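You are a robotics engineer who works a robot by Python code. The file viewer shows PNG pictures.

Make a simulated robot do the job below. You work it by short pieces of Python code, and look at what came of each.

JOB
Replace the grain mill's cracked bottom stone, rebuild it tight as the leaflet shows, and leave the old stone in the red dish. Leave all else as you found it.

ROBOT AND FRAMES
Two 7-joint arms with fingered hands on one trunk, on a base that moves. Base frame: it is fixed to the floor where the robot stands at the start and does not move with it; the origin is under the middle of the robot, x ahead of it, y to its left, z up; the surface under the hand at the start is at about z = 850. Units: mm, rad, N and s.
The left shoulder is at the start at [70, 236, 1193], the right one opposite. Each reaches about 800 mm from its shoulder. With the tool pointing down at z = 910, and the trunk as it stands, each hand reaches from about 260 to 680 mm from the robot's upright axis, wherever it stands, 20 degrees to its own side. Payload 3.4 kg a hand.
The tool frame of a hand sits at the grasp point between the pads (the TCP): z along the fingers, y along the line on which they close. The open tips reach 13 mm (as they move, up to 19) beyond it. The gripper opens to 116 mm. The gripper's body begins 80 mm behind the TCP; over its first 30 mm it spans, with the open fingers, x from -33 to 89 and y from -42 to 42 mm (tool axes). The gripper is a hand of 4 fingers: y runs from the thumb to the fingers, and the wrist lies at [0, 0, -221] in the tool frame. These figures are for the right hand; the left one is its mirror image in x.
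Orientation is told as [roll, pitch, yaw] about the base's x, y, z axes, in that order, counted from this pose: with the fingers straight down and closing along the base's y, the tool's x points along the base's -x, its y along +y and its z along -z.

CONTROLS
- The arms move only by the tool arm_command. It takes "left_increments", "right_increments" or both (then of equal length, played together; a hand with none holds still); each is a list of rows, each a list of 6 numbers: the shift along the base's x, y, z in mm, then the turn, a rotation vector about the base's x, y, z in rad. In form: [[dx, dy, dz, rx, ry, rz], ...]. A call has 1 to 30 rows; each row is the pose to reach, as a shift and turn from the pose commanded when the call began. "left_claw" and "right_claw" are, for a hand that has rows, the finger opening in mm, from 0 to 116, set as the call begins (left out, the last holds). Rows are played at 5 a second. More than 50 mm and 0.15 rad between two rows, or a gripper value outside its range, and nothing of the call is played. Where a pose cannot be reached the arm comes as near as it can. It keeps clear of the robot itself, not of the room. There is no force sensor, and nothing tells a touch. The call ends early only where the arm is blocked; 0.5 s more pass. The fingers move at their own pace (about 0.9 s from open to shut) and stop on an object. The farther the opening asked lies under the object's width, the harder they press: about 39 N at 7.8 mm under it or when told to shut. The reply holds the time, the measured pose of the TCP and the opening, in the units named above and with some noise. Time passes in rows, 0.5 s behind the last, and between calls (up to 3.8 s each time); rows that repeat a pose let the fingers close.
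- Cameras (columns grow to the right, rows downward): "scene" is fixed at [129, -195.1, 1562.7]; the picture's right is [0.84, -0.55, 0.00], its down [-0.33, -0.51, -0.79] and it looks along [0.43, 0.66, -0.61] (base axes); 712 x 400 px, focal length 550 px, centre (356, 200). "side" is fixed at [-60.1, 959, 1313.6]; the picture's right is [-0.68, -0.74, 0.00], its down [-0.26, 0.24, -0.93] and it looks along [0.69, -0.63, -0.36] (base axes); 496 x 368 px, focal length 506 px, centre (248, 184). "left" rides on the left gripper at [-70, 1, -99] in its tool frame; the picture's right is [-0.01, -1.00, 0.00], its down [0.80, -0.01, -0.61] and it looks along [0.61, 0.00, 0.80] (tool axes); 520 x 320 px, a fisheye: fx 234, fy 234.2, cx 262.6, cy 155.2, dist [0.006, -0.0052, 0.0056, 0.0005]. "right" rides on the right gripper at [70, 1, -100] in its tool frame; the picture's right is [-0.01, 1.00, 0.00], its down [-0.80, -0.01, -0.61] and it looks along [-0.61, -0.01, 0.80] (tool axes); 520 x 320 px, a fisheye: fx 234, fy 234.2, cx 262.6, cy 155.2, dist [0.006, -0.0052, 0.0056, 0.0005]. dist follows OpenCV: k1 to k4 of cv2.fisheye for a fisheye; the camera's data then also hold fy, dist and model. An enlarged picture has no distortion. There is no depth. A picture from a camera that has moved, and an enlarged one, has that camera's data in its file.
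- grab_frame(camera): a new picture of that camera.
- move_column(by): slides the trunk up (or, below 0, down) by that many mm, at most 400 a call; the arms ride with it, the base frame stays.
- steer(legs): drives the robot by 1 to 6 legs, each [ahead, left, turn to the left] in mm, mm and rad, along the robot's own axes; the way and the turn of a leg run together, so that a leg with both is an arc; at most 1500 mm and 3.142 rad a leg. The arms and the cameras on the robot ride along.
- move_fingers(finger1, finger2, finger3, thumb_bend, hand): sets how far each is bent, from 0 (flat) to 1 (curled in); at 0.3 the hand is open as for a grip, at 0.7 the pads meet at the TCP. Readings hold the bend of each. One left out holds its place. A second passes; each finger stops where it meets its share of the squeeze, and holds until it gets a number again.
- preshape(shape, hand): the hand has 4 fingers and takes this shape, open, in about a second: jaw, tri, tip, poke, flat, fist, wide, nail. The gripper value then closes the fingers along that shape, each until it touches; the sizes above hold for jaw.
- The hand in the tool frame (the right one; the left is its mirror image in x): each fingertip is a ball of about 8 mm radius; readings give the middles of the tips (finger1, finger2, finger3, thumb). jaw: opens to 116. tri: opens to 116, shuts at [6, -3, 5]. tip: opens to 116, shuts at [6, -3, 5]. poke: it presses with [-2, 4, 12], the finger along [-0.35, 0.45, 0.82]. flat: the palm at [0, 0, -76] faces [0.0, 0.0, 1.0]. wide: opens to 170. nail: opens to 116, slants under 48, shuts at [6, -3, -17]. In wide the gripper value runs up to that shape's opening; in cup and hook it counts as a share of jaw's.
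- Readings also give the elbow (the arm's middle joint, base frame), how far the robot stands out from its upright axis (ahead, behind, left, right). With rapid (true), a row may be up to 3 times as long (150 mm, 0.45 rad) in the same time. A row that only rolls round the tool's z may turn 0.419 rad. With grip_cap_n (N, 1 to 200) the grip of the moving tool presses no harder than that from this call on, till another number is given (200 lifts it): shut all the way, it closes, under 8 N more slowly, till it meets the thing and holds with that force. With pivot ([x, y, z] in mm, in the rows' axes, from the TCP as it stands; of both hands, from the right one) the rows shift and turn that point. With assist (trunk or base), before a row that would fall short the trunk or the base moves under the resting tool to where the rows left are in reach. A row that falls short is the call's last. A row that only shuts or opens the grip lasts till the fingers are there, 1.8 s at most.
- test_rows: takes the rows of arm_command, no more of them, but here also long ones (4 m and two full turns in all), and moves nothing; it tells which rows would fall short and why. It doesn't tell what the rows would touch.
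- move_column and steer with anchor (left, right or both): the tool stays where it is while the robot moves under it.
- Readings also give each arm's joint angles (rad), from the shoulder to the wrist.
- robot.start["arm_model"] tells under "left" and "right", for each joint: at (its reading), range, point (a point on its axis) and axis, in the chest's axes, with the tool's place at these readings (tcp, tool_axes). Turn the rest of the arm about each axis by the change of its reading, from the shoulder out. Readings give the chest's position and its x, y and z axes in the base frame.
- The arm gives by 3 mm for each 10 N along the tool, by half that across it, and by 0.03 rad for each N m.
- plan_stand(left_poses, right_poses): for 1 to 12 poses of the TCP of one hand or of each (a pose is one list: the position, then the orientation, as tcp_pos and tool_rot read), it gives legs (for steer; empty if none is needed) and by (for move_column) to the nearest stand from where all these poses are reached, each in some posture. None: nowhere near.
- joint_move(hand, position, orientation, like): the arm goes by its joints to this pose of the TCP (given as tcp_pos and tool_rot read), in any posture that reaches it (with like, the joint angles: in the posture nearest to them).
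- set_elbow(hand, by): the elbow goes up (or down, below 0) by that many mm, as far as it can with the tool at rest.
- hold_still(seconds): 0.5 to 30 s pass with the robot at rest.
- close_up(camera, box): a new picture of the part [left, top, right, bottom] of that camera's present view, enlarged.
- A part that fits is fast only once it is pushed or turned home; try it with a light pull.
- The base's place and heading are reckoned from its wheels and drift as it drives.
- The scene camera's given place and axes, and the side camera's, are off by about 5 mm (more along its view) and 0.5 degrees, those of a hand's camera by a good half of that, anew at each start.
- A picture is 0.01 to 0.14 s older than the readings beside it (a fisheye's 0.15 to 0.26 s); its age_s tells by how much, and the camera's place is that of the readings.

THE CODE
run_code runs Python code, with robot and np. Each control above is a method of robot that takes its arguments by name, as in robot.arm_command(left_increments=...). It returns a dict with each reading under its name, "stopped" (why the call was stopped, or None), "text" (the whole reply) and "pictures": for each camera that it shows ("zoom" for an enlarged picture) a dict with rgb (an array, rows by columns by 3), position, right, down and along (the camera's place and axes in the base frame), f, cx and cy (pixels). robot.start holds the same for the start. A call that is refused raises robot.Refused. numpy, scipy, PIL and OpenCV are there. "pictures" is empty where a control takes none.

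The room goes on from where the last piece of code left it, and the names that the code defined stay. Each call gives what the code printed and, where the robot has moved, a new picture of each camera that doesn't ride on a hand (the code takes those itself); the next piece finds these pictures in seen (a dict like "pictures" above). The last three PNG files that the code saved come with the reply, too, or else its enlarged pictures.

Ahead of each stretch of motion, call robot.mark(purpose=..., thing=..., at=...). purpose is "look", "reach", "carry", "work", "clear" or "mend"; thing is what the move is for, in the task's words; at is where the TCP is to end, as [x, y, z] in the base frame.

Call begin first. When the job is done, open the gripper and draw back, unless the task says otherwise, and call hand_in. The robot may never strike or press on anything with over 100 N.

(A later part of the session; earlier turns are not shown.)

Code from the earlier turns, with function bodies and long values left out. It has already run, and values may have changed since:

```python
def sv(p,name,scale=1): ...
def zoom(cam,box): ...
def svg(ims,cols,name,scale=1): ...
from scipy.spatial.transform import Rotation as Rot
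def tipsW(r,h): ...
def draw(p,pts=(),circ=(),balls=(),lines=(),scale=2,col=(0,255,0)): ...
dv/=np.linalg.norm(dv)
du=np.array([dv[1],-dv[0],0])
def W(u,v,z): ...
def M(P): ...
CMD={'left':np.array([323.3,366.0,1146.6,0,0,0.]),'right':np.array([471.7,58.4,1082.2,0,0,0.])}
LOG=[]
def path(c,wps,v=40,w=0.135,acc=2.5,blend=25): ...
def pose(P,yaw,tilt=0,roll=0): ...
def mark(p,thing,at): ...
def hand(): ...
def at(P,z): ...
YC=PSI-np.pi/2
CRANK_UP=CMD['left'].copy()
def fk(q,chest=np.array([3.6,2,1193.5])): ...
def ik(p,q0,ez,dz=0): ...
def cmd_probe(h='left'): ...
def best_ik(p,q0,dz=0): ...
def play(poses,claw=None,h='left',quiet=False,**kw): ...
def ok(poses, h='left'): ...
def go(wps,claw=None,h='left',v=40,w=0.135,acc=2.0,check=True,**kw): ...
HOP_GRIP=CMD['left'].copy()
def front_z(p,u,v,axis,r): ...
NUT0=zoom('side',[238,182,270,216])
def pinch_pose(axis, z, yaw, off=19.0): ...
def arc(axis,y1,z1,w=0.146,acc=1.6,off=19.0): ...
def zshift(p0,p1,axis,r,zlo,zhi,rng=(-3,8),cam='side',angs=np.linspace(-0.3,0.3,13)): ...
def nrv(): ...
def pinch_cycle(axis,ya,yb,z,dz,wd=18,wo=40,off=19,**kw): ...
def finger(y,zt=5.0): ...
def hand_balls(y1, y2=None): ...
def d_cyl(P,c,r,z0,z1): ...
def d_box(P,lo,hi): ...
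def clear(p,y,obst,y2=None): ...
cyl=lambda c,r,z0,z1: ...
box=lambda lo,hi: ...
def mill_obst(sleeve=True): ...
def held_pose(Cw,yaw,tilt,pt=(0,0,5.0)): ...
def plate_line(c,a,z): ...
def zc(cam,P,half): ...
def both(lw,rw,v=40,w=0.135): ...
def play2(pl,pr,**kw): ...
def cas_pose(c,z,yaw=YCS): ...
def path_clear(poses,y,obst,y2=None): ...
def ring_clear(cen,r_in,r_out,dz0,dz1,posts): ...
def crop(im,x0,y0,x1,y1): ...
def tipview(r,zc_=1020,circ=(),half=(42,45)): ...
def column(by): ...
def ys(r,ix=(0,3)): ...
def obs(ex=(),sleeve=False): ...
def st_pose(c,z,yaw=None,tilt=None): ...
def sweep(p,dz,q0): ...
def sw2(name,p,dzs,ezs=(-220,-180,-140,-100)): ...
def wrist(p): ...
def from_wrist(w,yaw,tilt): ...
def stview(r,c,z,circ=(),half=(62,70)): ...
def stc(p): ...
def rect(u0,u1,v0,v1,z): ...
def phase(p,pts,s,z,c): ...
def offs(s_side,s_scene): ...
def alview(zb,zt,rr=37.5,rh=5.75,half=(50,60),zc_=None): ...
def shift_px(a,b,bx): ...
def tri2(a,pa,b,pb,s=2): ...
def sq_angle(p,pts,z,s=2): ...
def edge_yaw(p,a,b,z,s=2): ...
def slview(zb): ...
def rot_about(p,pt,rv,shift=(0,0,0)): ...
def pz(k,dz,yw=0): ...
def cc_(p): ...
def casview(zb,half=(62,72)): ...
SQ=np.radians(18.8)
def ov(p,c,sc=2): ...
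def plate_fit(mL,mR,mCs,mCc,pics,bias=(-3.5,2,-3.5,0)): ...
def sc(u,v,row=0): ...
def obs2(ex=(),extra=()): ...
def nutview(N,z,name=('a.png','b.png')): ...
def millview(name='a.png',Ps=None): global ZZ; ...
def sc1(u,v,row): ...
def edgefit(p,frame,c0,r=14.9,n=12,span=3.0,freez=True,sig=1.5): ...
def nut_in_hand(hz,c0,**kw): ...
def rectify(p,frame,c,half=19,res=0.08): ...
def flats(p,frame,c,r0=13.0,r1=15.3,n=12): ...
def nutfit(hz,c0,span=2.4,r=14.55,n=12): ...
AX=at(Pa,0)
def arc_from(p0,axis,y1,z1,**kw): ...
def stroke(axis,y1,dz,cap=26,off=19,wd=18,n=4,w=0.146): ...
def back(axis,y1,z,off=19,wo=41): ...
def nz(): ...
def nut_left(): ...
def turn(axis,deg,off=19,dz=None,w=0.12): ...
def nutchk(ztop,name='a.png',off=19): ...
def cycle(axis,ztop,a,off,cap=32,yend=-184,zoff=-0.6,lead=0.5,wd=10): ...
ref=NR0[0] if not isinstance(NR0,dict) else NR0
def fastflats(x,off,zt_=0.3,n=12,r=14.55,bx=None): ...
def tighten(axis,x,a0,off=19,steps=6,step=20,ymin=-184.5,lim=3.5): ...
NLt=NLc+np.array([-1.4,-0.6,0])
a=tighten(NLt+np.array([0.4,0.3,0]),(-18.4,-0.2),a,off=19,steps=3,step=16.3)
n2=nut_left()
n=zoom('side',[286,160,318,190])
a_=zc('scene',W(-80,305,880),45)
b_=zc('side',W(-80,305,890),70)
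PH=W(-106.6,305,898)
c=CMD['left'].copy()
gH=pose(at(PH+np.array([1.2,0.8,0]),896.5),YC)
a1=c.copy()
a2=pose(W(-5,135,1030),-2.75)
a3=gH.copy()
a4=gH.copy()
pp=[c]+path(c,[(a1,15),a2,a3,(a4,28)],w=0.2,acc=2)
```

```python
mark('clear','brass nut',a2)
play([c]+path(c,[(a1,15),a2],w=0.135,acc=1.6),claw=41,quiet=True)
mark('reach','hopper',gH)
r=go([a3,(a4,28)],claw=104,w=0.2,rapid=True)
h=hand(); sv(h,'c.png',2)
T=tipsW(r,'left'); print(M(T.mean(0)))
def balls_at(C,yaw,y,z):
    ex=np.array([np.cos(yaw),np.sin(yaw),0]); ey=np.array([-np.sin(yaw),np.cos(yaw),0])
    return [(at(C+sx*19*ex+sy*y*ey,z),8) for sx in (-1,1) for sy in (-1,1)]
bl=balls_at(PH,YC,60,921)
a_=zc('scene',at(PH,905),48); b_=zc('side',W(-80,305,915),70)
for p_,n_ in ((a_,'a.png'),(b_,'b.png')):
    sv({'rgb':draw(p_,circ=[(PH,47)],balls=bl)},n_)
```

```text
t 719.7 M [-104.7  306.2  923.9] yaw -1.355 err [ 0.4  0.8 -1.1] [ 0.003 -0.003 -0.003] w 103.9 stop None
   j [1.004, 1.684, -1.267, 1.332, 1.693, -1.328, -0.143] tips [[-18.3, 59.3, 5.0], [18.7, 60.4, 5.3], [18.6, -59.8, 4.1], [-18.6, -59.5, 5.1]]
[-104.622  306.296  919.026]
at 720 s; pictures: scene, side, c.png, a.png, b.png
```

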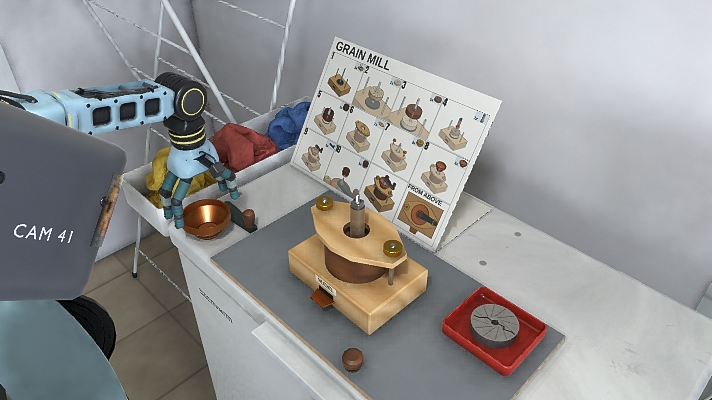

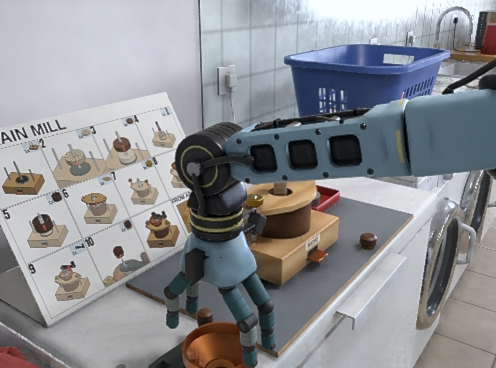

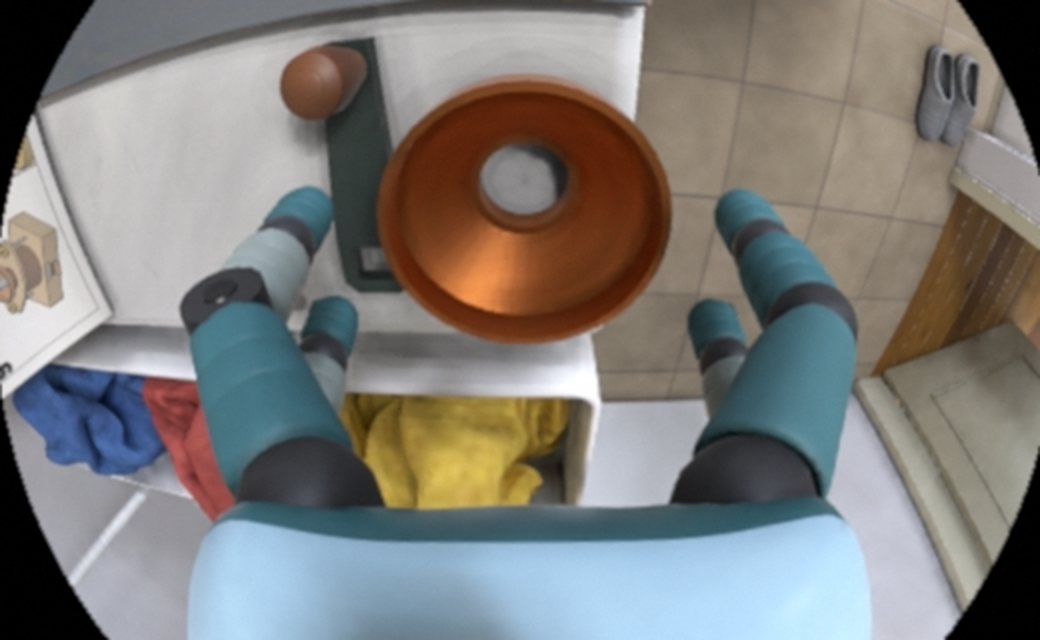

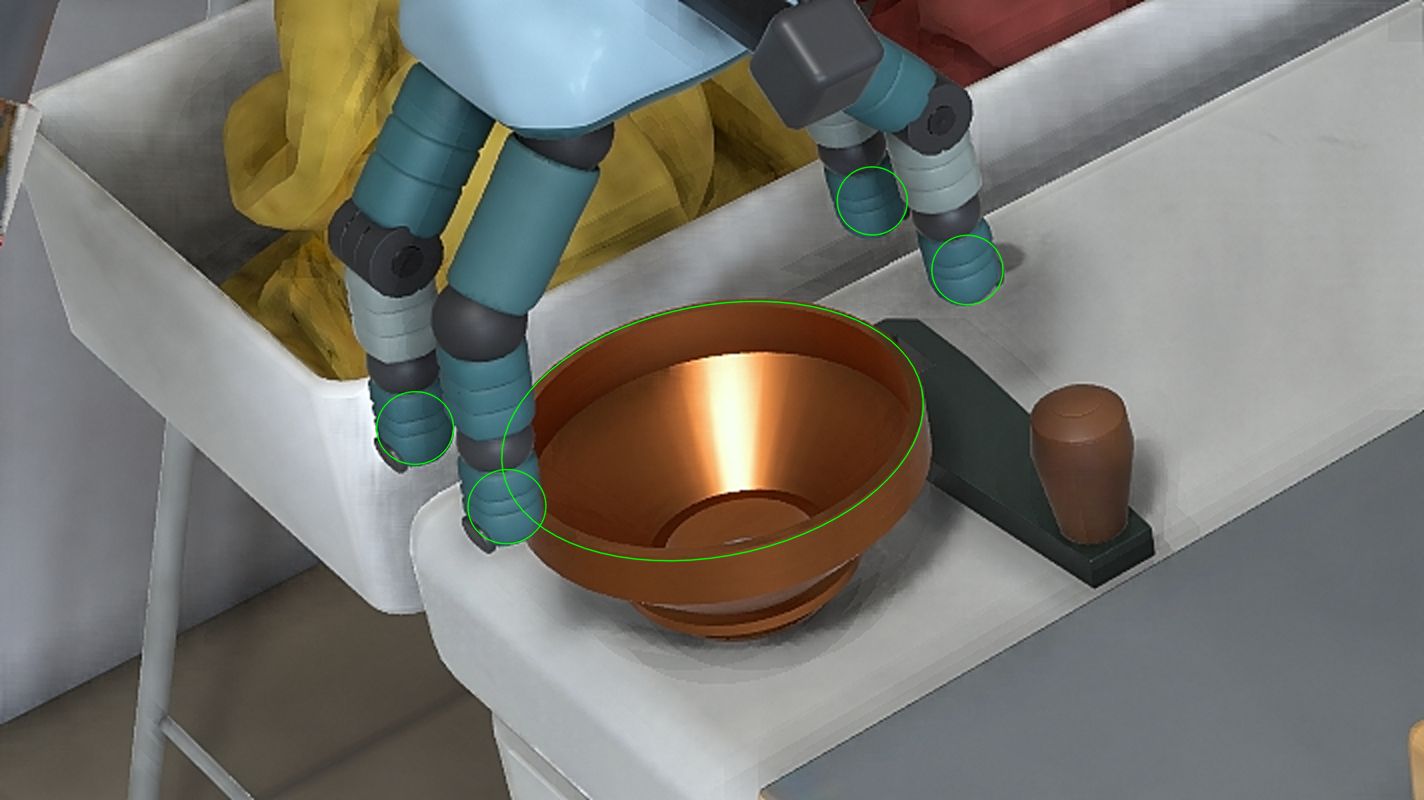

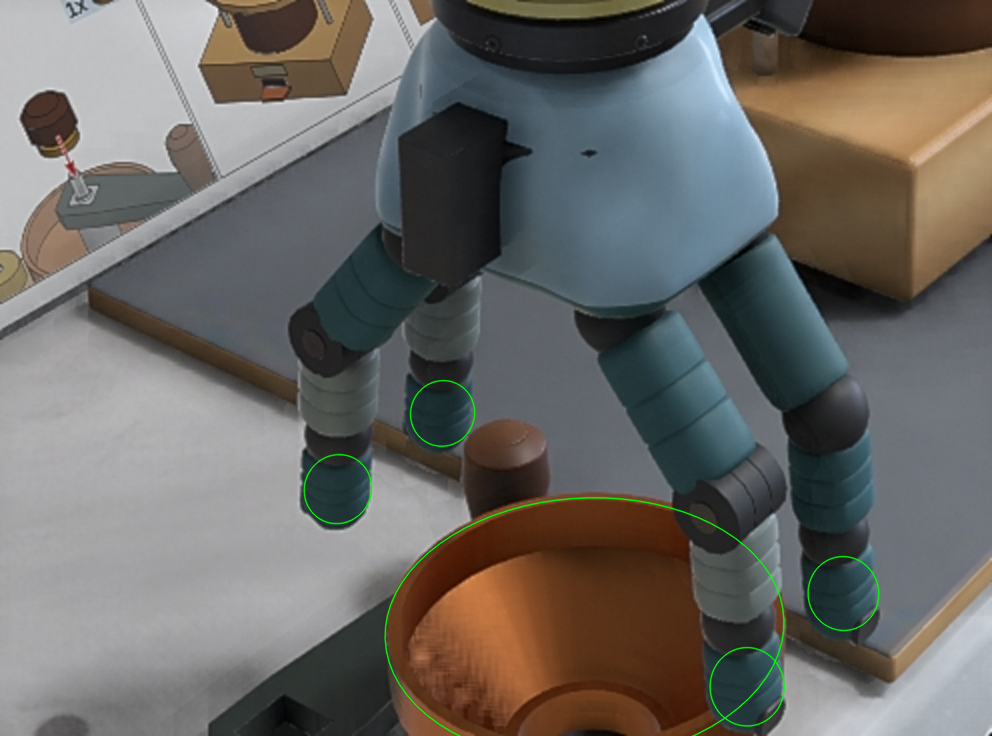

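```python
g=CMD['left'].copy(); g[:3]+=-0.7*dv; g[2]=897.3
go([(g,15)],quiet=True)
r=play([g]*5,claw=0,grip_cap_n=18)
HH0=hand(); sv(HH0,'c.png',2)
bl=balls_at(PH,YC,48,892)
a_=zc('scene',at(PH,890),48)
sv({'rgb':draw(a_,circ=[(PH,47)],balls=bl)},'a.png')
```

```text
t 722.9 M [-106.   305.   897.3] yaw -1.355 err [-0.8  0.   0. ] [ 0.002 -0.002 -0.003] w 76.9 stop None
   j [0.967, 1.655, -1.307, 1.311, 1.709, -1.253, -0.147] tips [[-18.5, 48.8, 4.4], [19.2, 47.7, 4.8], [18.0, -45.7, 4.6], [-18.9, -45.9, 3.5]]
at 723 s; pictures: scene, side, c.png, a.png
```

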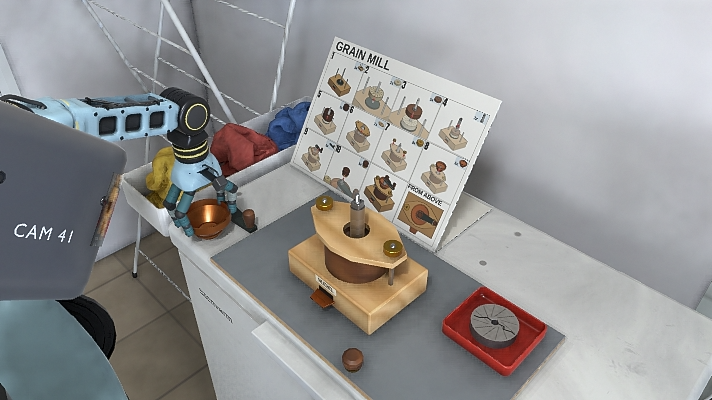

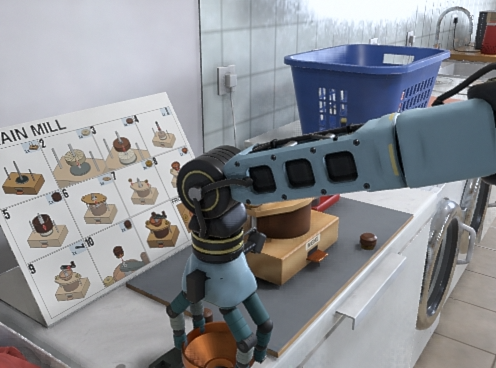

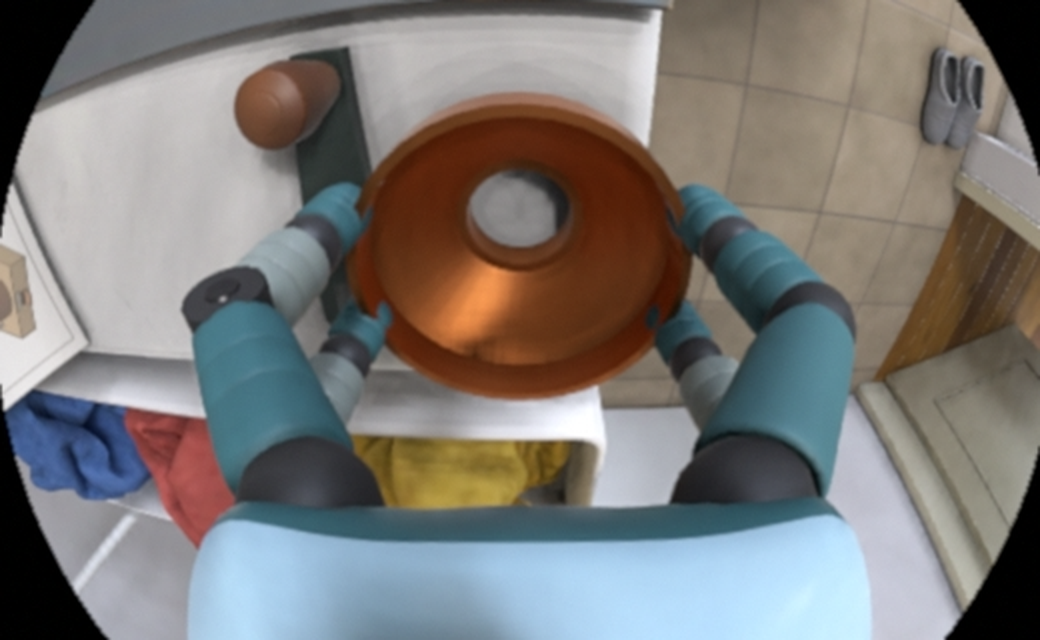

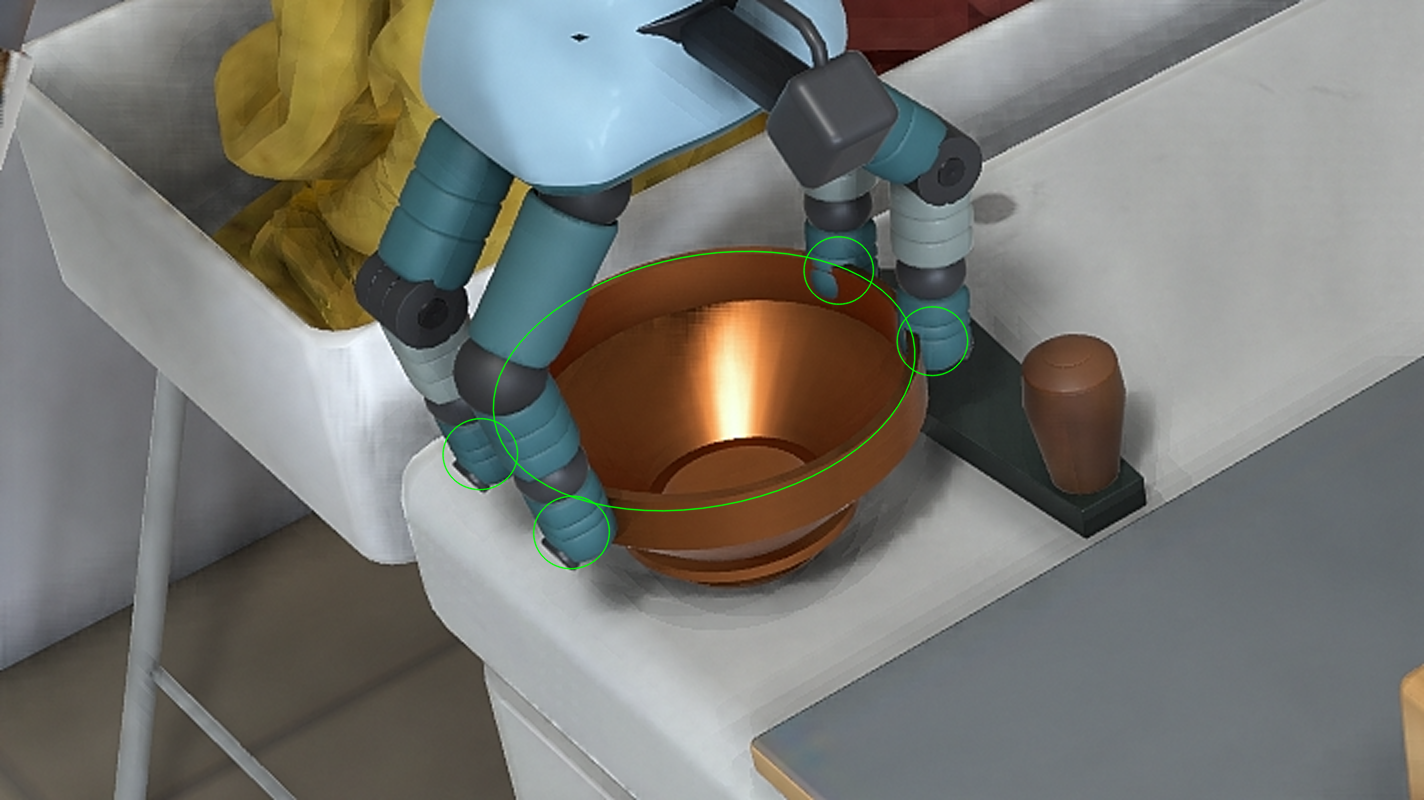

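```python
mark('carry','hopper',at(AX,1021))
r=column(75)
HH1=hand(); print(shift_px(HH0,HH1,[190,50,335,195]))
c=CMD['left'].copy()
t=pose(at(AX+np.array([1.2,1.0,0])-1.2*du,1110),YC)
u1=pose(W(-75,215,1060),YC); u2=pose(W(-20,60,1116),YC); u3=t.copy(); u3[2]=1116
pp=path(c,[u1,u2,(u3,30),(t,8)])
print(len(pp),ok(pp))
for p in pp: print(M(p[:3]).round(0),end=' ')
assert abs(ys(r,(0,3))-47)<2.5
r=play(pp)
def hopview(z):
    a=zc('side',at(AX,z-35),45); b=zc('scene',at(AX,z-30),50)
    for p,n in ((a,'a.png'),(b,'b.png')):
        sv({'rgb':draw(p,circ=[(at(AX,z+1),47),(at(AX,z-46.5),20),(at(AX,1053.8),3),(at(AX,981.7),22)])},n)
    return a,b
a_,b_=hopview(1110); sv(hand(),'c.png',2)
```

```text
t 724.6 M [-105.   302.9  971.1] yaw -1.355 err [ 0.7 -1.9 -1.2] [ 0.    -0.002 -0.003] w 76.9 stop None
   j [0.951, 1.66, -1.288, 1.316, 1.71, -1.257, -0.145] tips [[-18.5, 48.8, 4.4], [19.2, 47.7, 4.8], [18.0, -45.7, 4.6], [-18.9, -45.9, 3.5]]
   chest [2.7, 1.4, 1278.8] travel [-787.0, 153.0]
(2.25, -0.75, 0.77)
13 True
[-103.  299.  978.] [-98. 283. 993.] [ -89.  257. 1019.] [ -80.  229. 1044.] [ -69.  197. 1064.] [ -56.  163. 1079.] [ -44.  127. 1092.] [ -31.   92. 1104.] [ -20.   59. 1113.] [ -11.   29. 1116.] [  -5.   10. 1114.] [  -3.    1. 1111.] [  -3.    1. 1110.] t 727.6 M [  -2.7   -0.4 1109.1] yaw -1.355 err [ 0.3 -1.4 -0.9] [ 0.004 -0.001 -0.003] w 76.9 stop None
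   j [1.351, 1.061, -1.121, 1.538, 1.447, -1.822, 0.649] tips [[-18.5, 48.8, 4.4], [19.2, 47.7, 4.8], [18.4, -44.1, 5.6], [-18.9, -45.9, 3.5]]
at 728 s; pictures: scene, side, a.png, b.png, c.png
```

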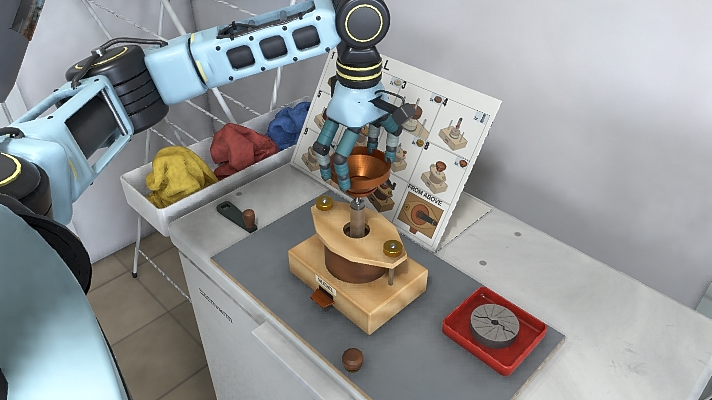

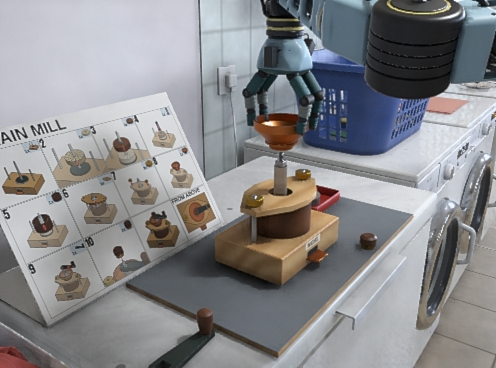

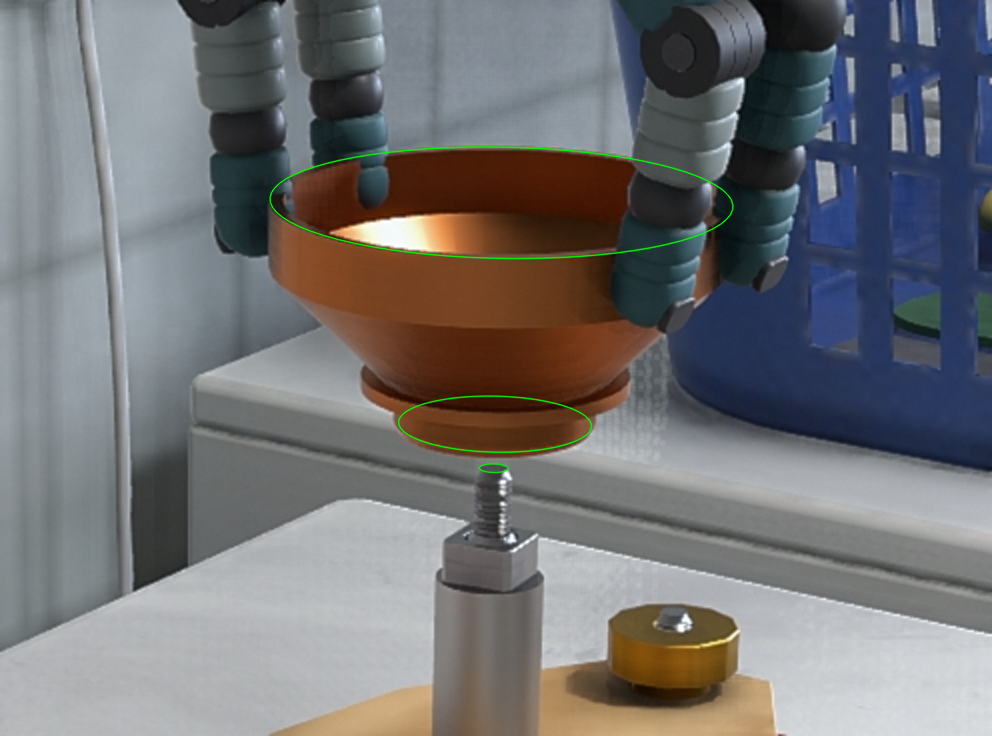

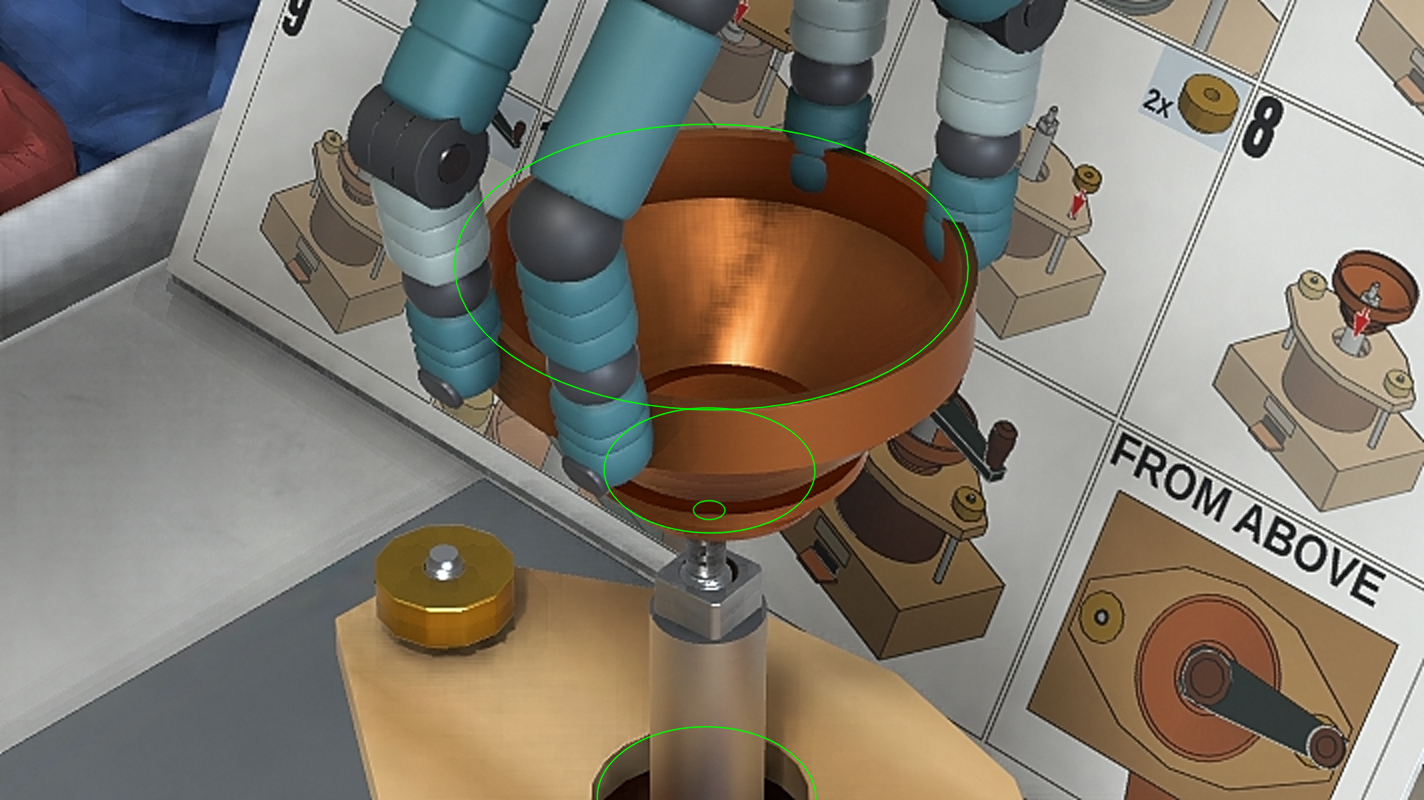

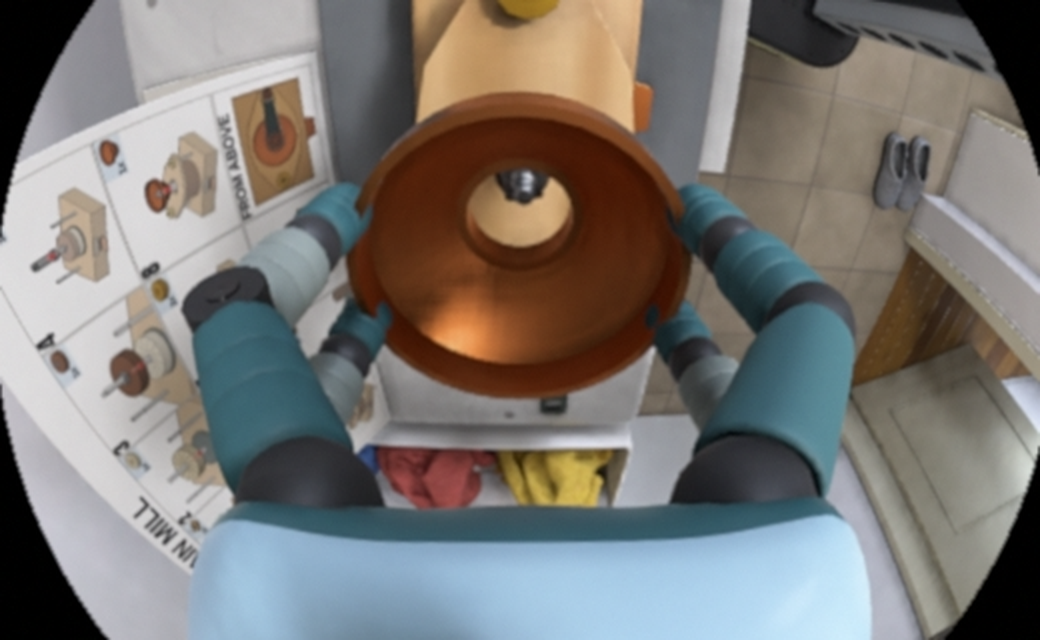

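```python
a_=zc('side',at(AX,985),20); b_=zc('scene',at(AX,985),22)
for p,n in ((a_,'a.png'),(b_,'b.png')):
    sv({'rgb':draw(p,circ=[(at(AX,981.5),22)])},n)
```

```text
at 728 s; pictures: a.png, b.png
```

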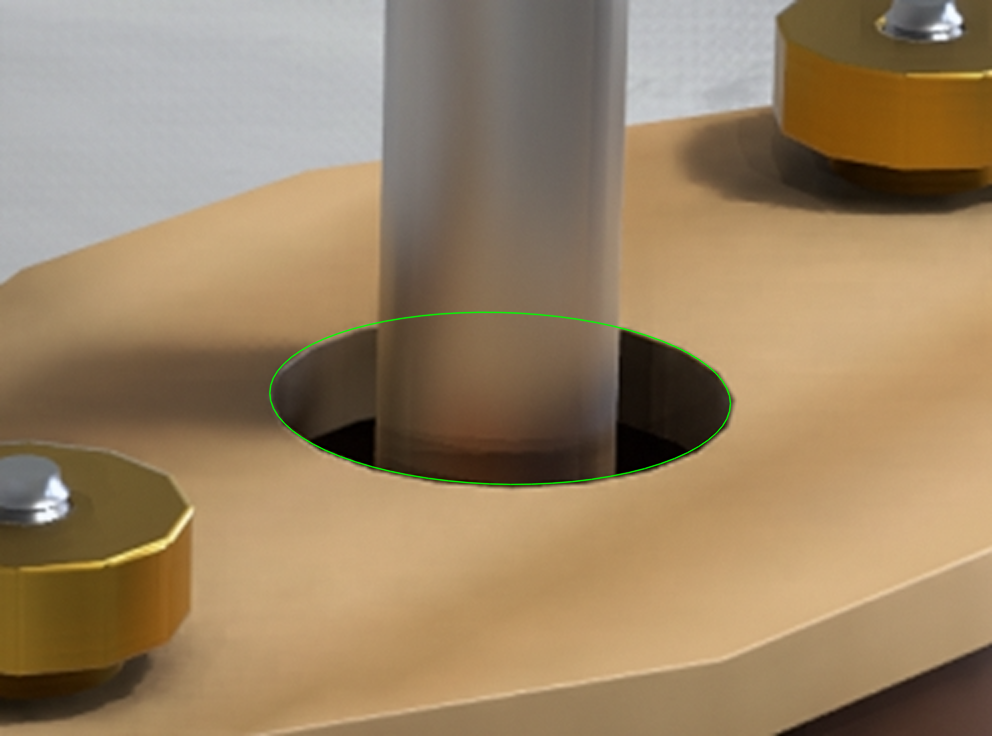

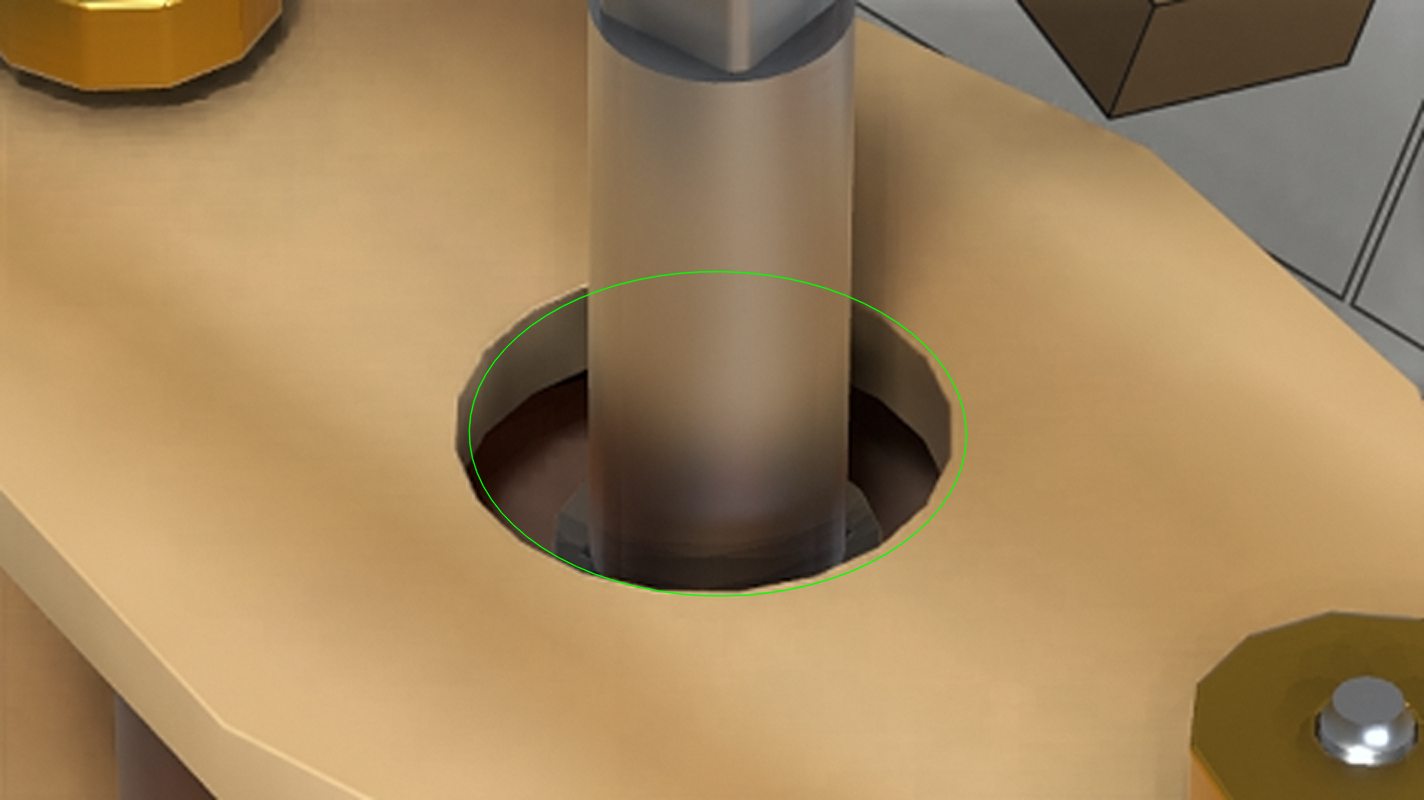

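```python
e=offs(-0.25,2.95); print(e)
eh=offs(0.15,-1.3); HOLE=AX+eh[0]*du+eh[1]*dv
c=CMD['left'].copy(); c[:3]-=e[0]*du+e[1]*dv; c[2]-=10
go([(c,6)],quiet=True)
r=column(-65)
def hopview(z):
    a=zc('side',at(AX,z-28),32); b=zc('scene',at(AX,z-22),42)
    for p,n in ((a,'a.png'),(b,'b.png')):
        sv({'rgb':draw(p,circ=[(at(HOLE,z+1),47),(at(HOLE,z-46.5),20.6),(at(HOLE,z-39),27.7),(at(HOLE,981.5),22)])},n)
    return a,b
a_,b_=hopview(1034.5)
```

```text
[ 1.897 -2.272]
t 730.5 M [  -4.9    1.5 1036.6] yaw -1.355 err [ 0.1 -1.8  1.6] [ 0.002 -0.002 -0.003] w 77.2 stop None
   j [1.344, 1.082, -1.14, 1.555, 1.456, -1.796, 0.649] tips [[-18.5, 48.8, 4.4], [19.2, 47.7, 4.8], [18.4, -44.1, 5.6], [-18.9, -45.9, 3.5]]
   chest [2.6, 0.5, 1215.4] travel [-722.0, 218.0]
at 730 s; pictures: scene, side, a.png, b.png
```

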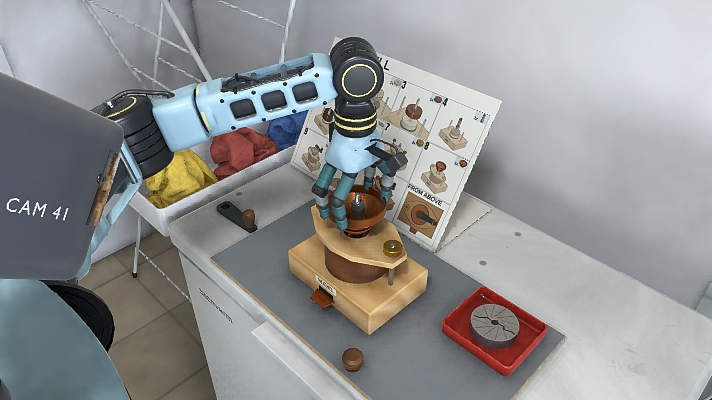

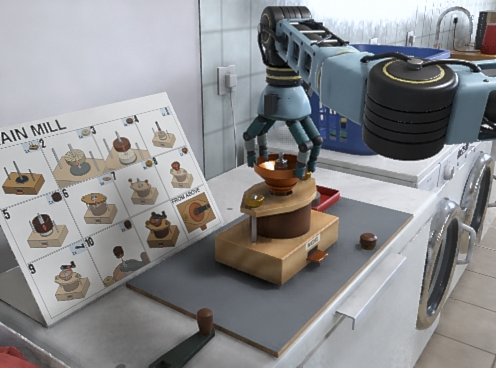

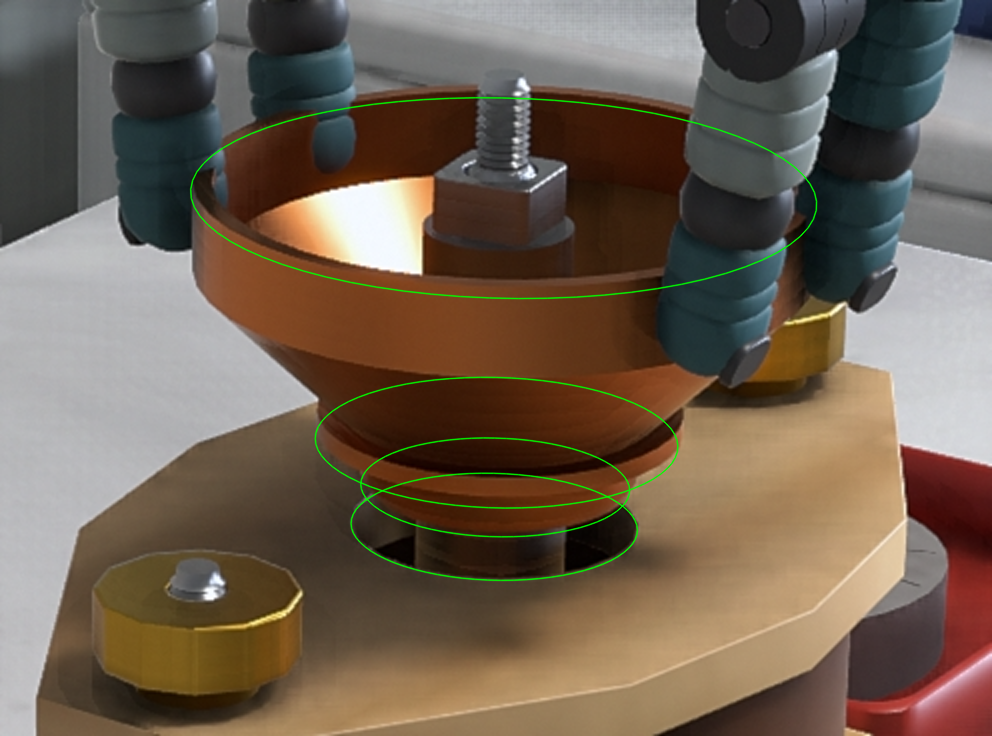

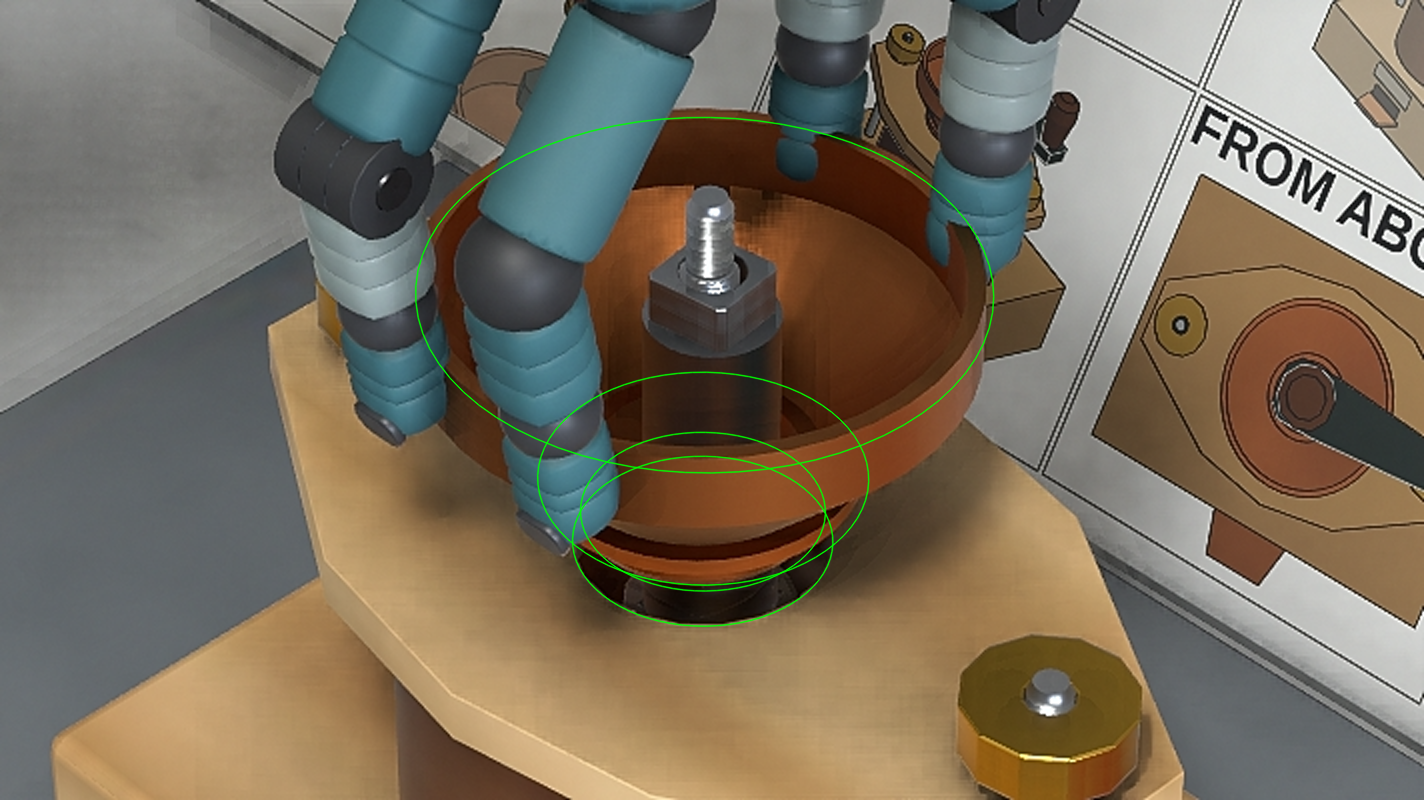

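```python
c=CMD['left'].copy(); c[:3]+=0.8*du-0.2*dv; c[2]-=3
go([(c,3)],quiet=True)
r=column(-12)
a_,b_=hopview(1021)
```

```text
t 733.0 M [  -4.8    1.1 1020.2] yaw -1.355 err [-0.6 -2.2  0.2] [ 0.002 -0.002 -0.003] w 77.0 stop None
   j [1.349, 1.086, -1.161, 1.553, 1.457, -1.777, 0.648] tips [[-18.5, 48.8, 4.4], [19.2, 47.7, 4.8], [18.4, -44.1, 5.6], [-18.9, -45.9, 3.5]]
   chest [4.0, -0.2, 1204.5] travel [-710.0, 230.0]
at 733 s; pictures: scene, side, a.png, b.png
```

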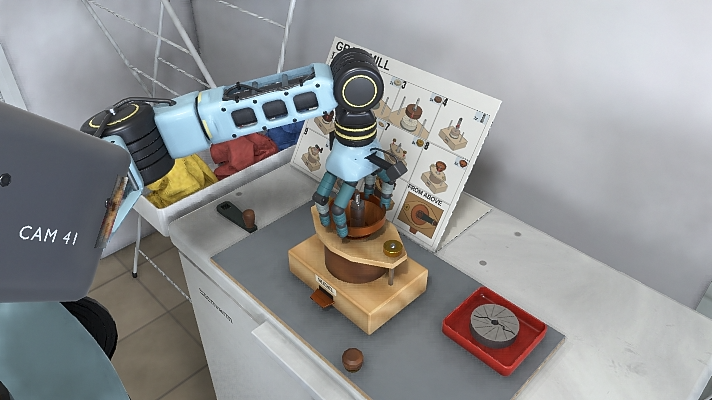

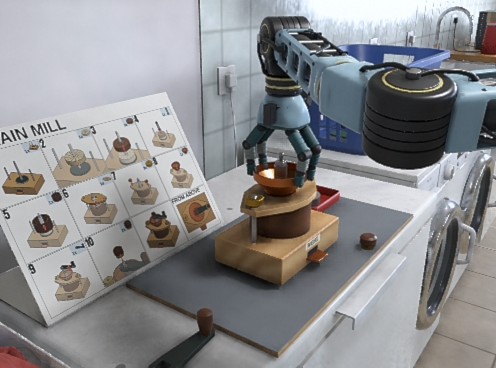

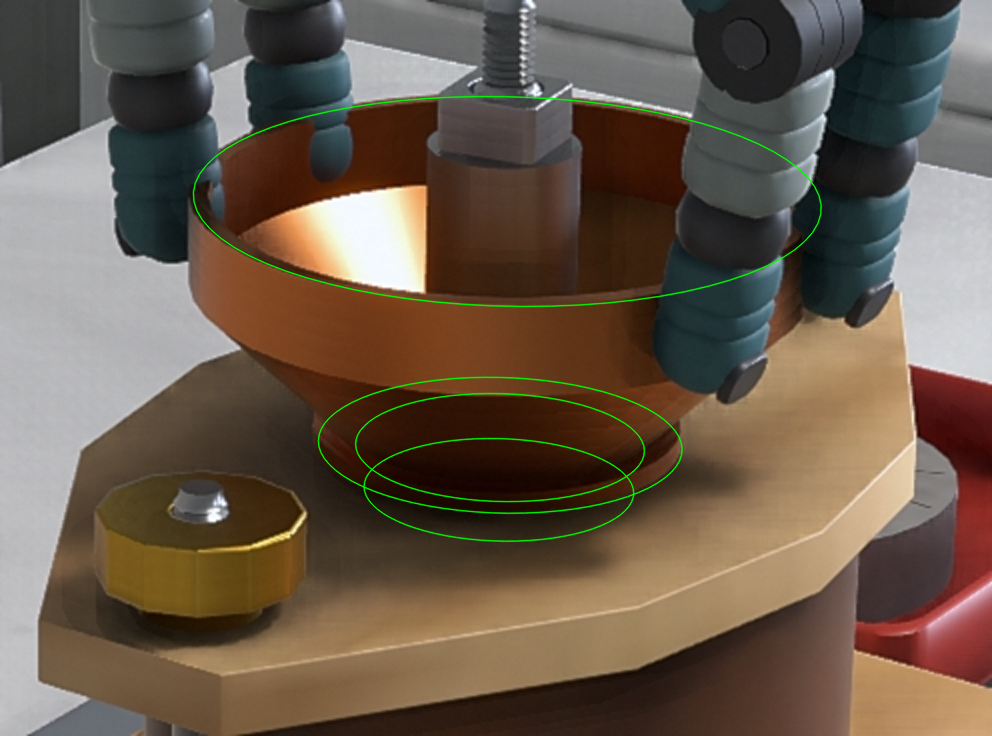

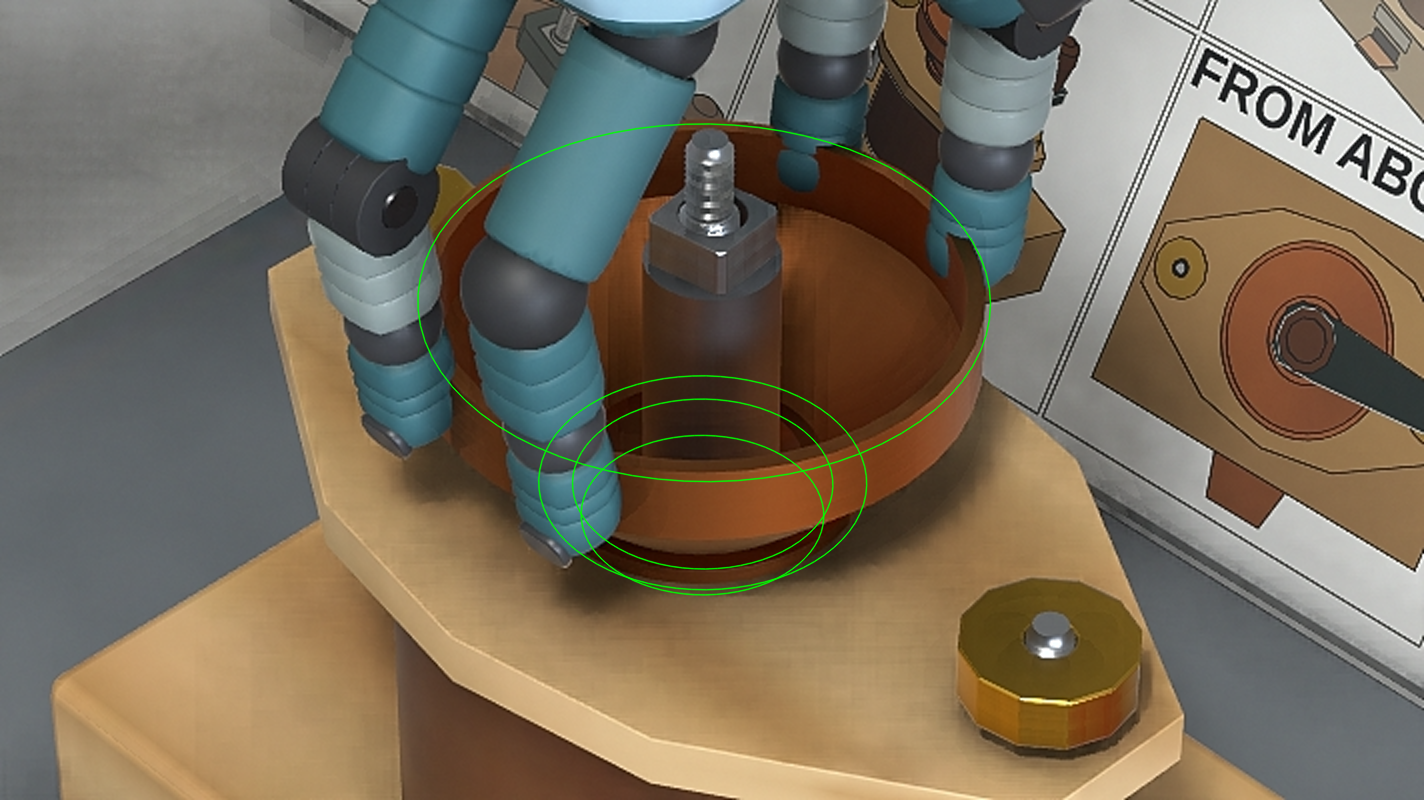

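```python
CA=zc('scene',W(-40,300,865),30); CB=zc('side',W(-40,300,865),52)
sv(CA,'a.png',2); sv(CB,'b.png',2)
SA=zc('scene',at(AX,1040),12); SB=zc('side',at(AX,1040),12)
svg([SA['rgb'][16:384,108:604],SB['rgb']],2,'c.png',2)
```

```text
at 733 s; pictures: a.png, b.png, c.png
```

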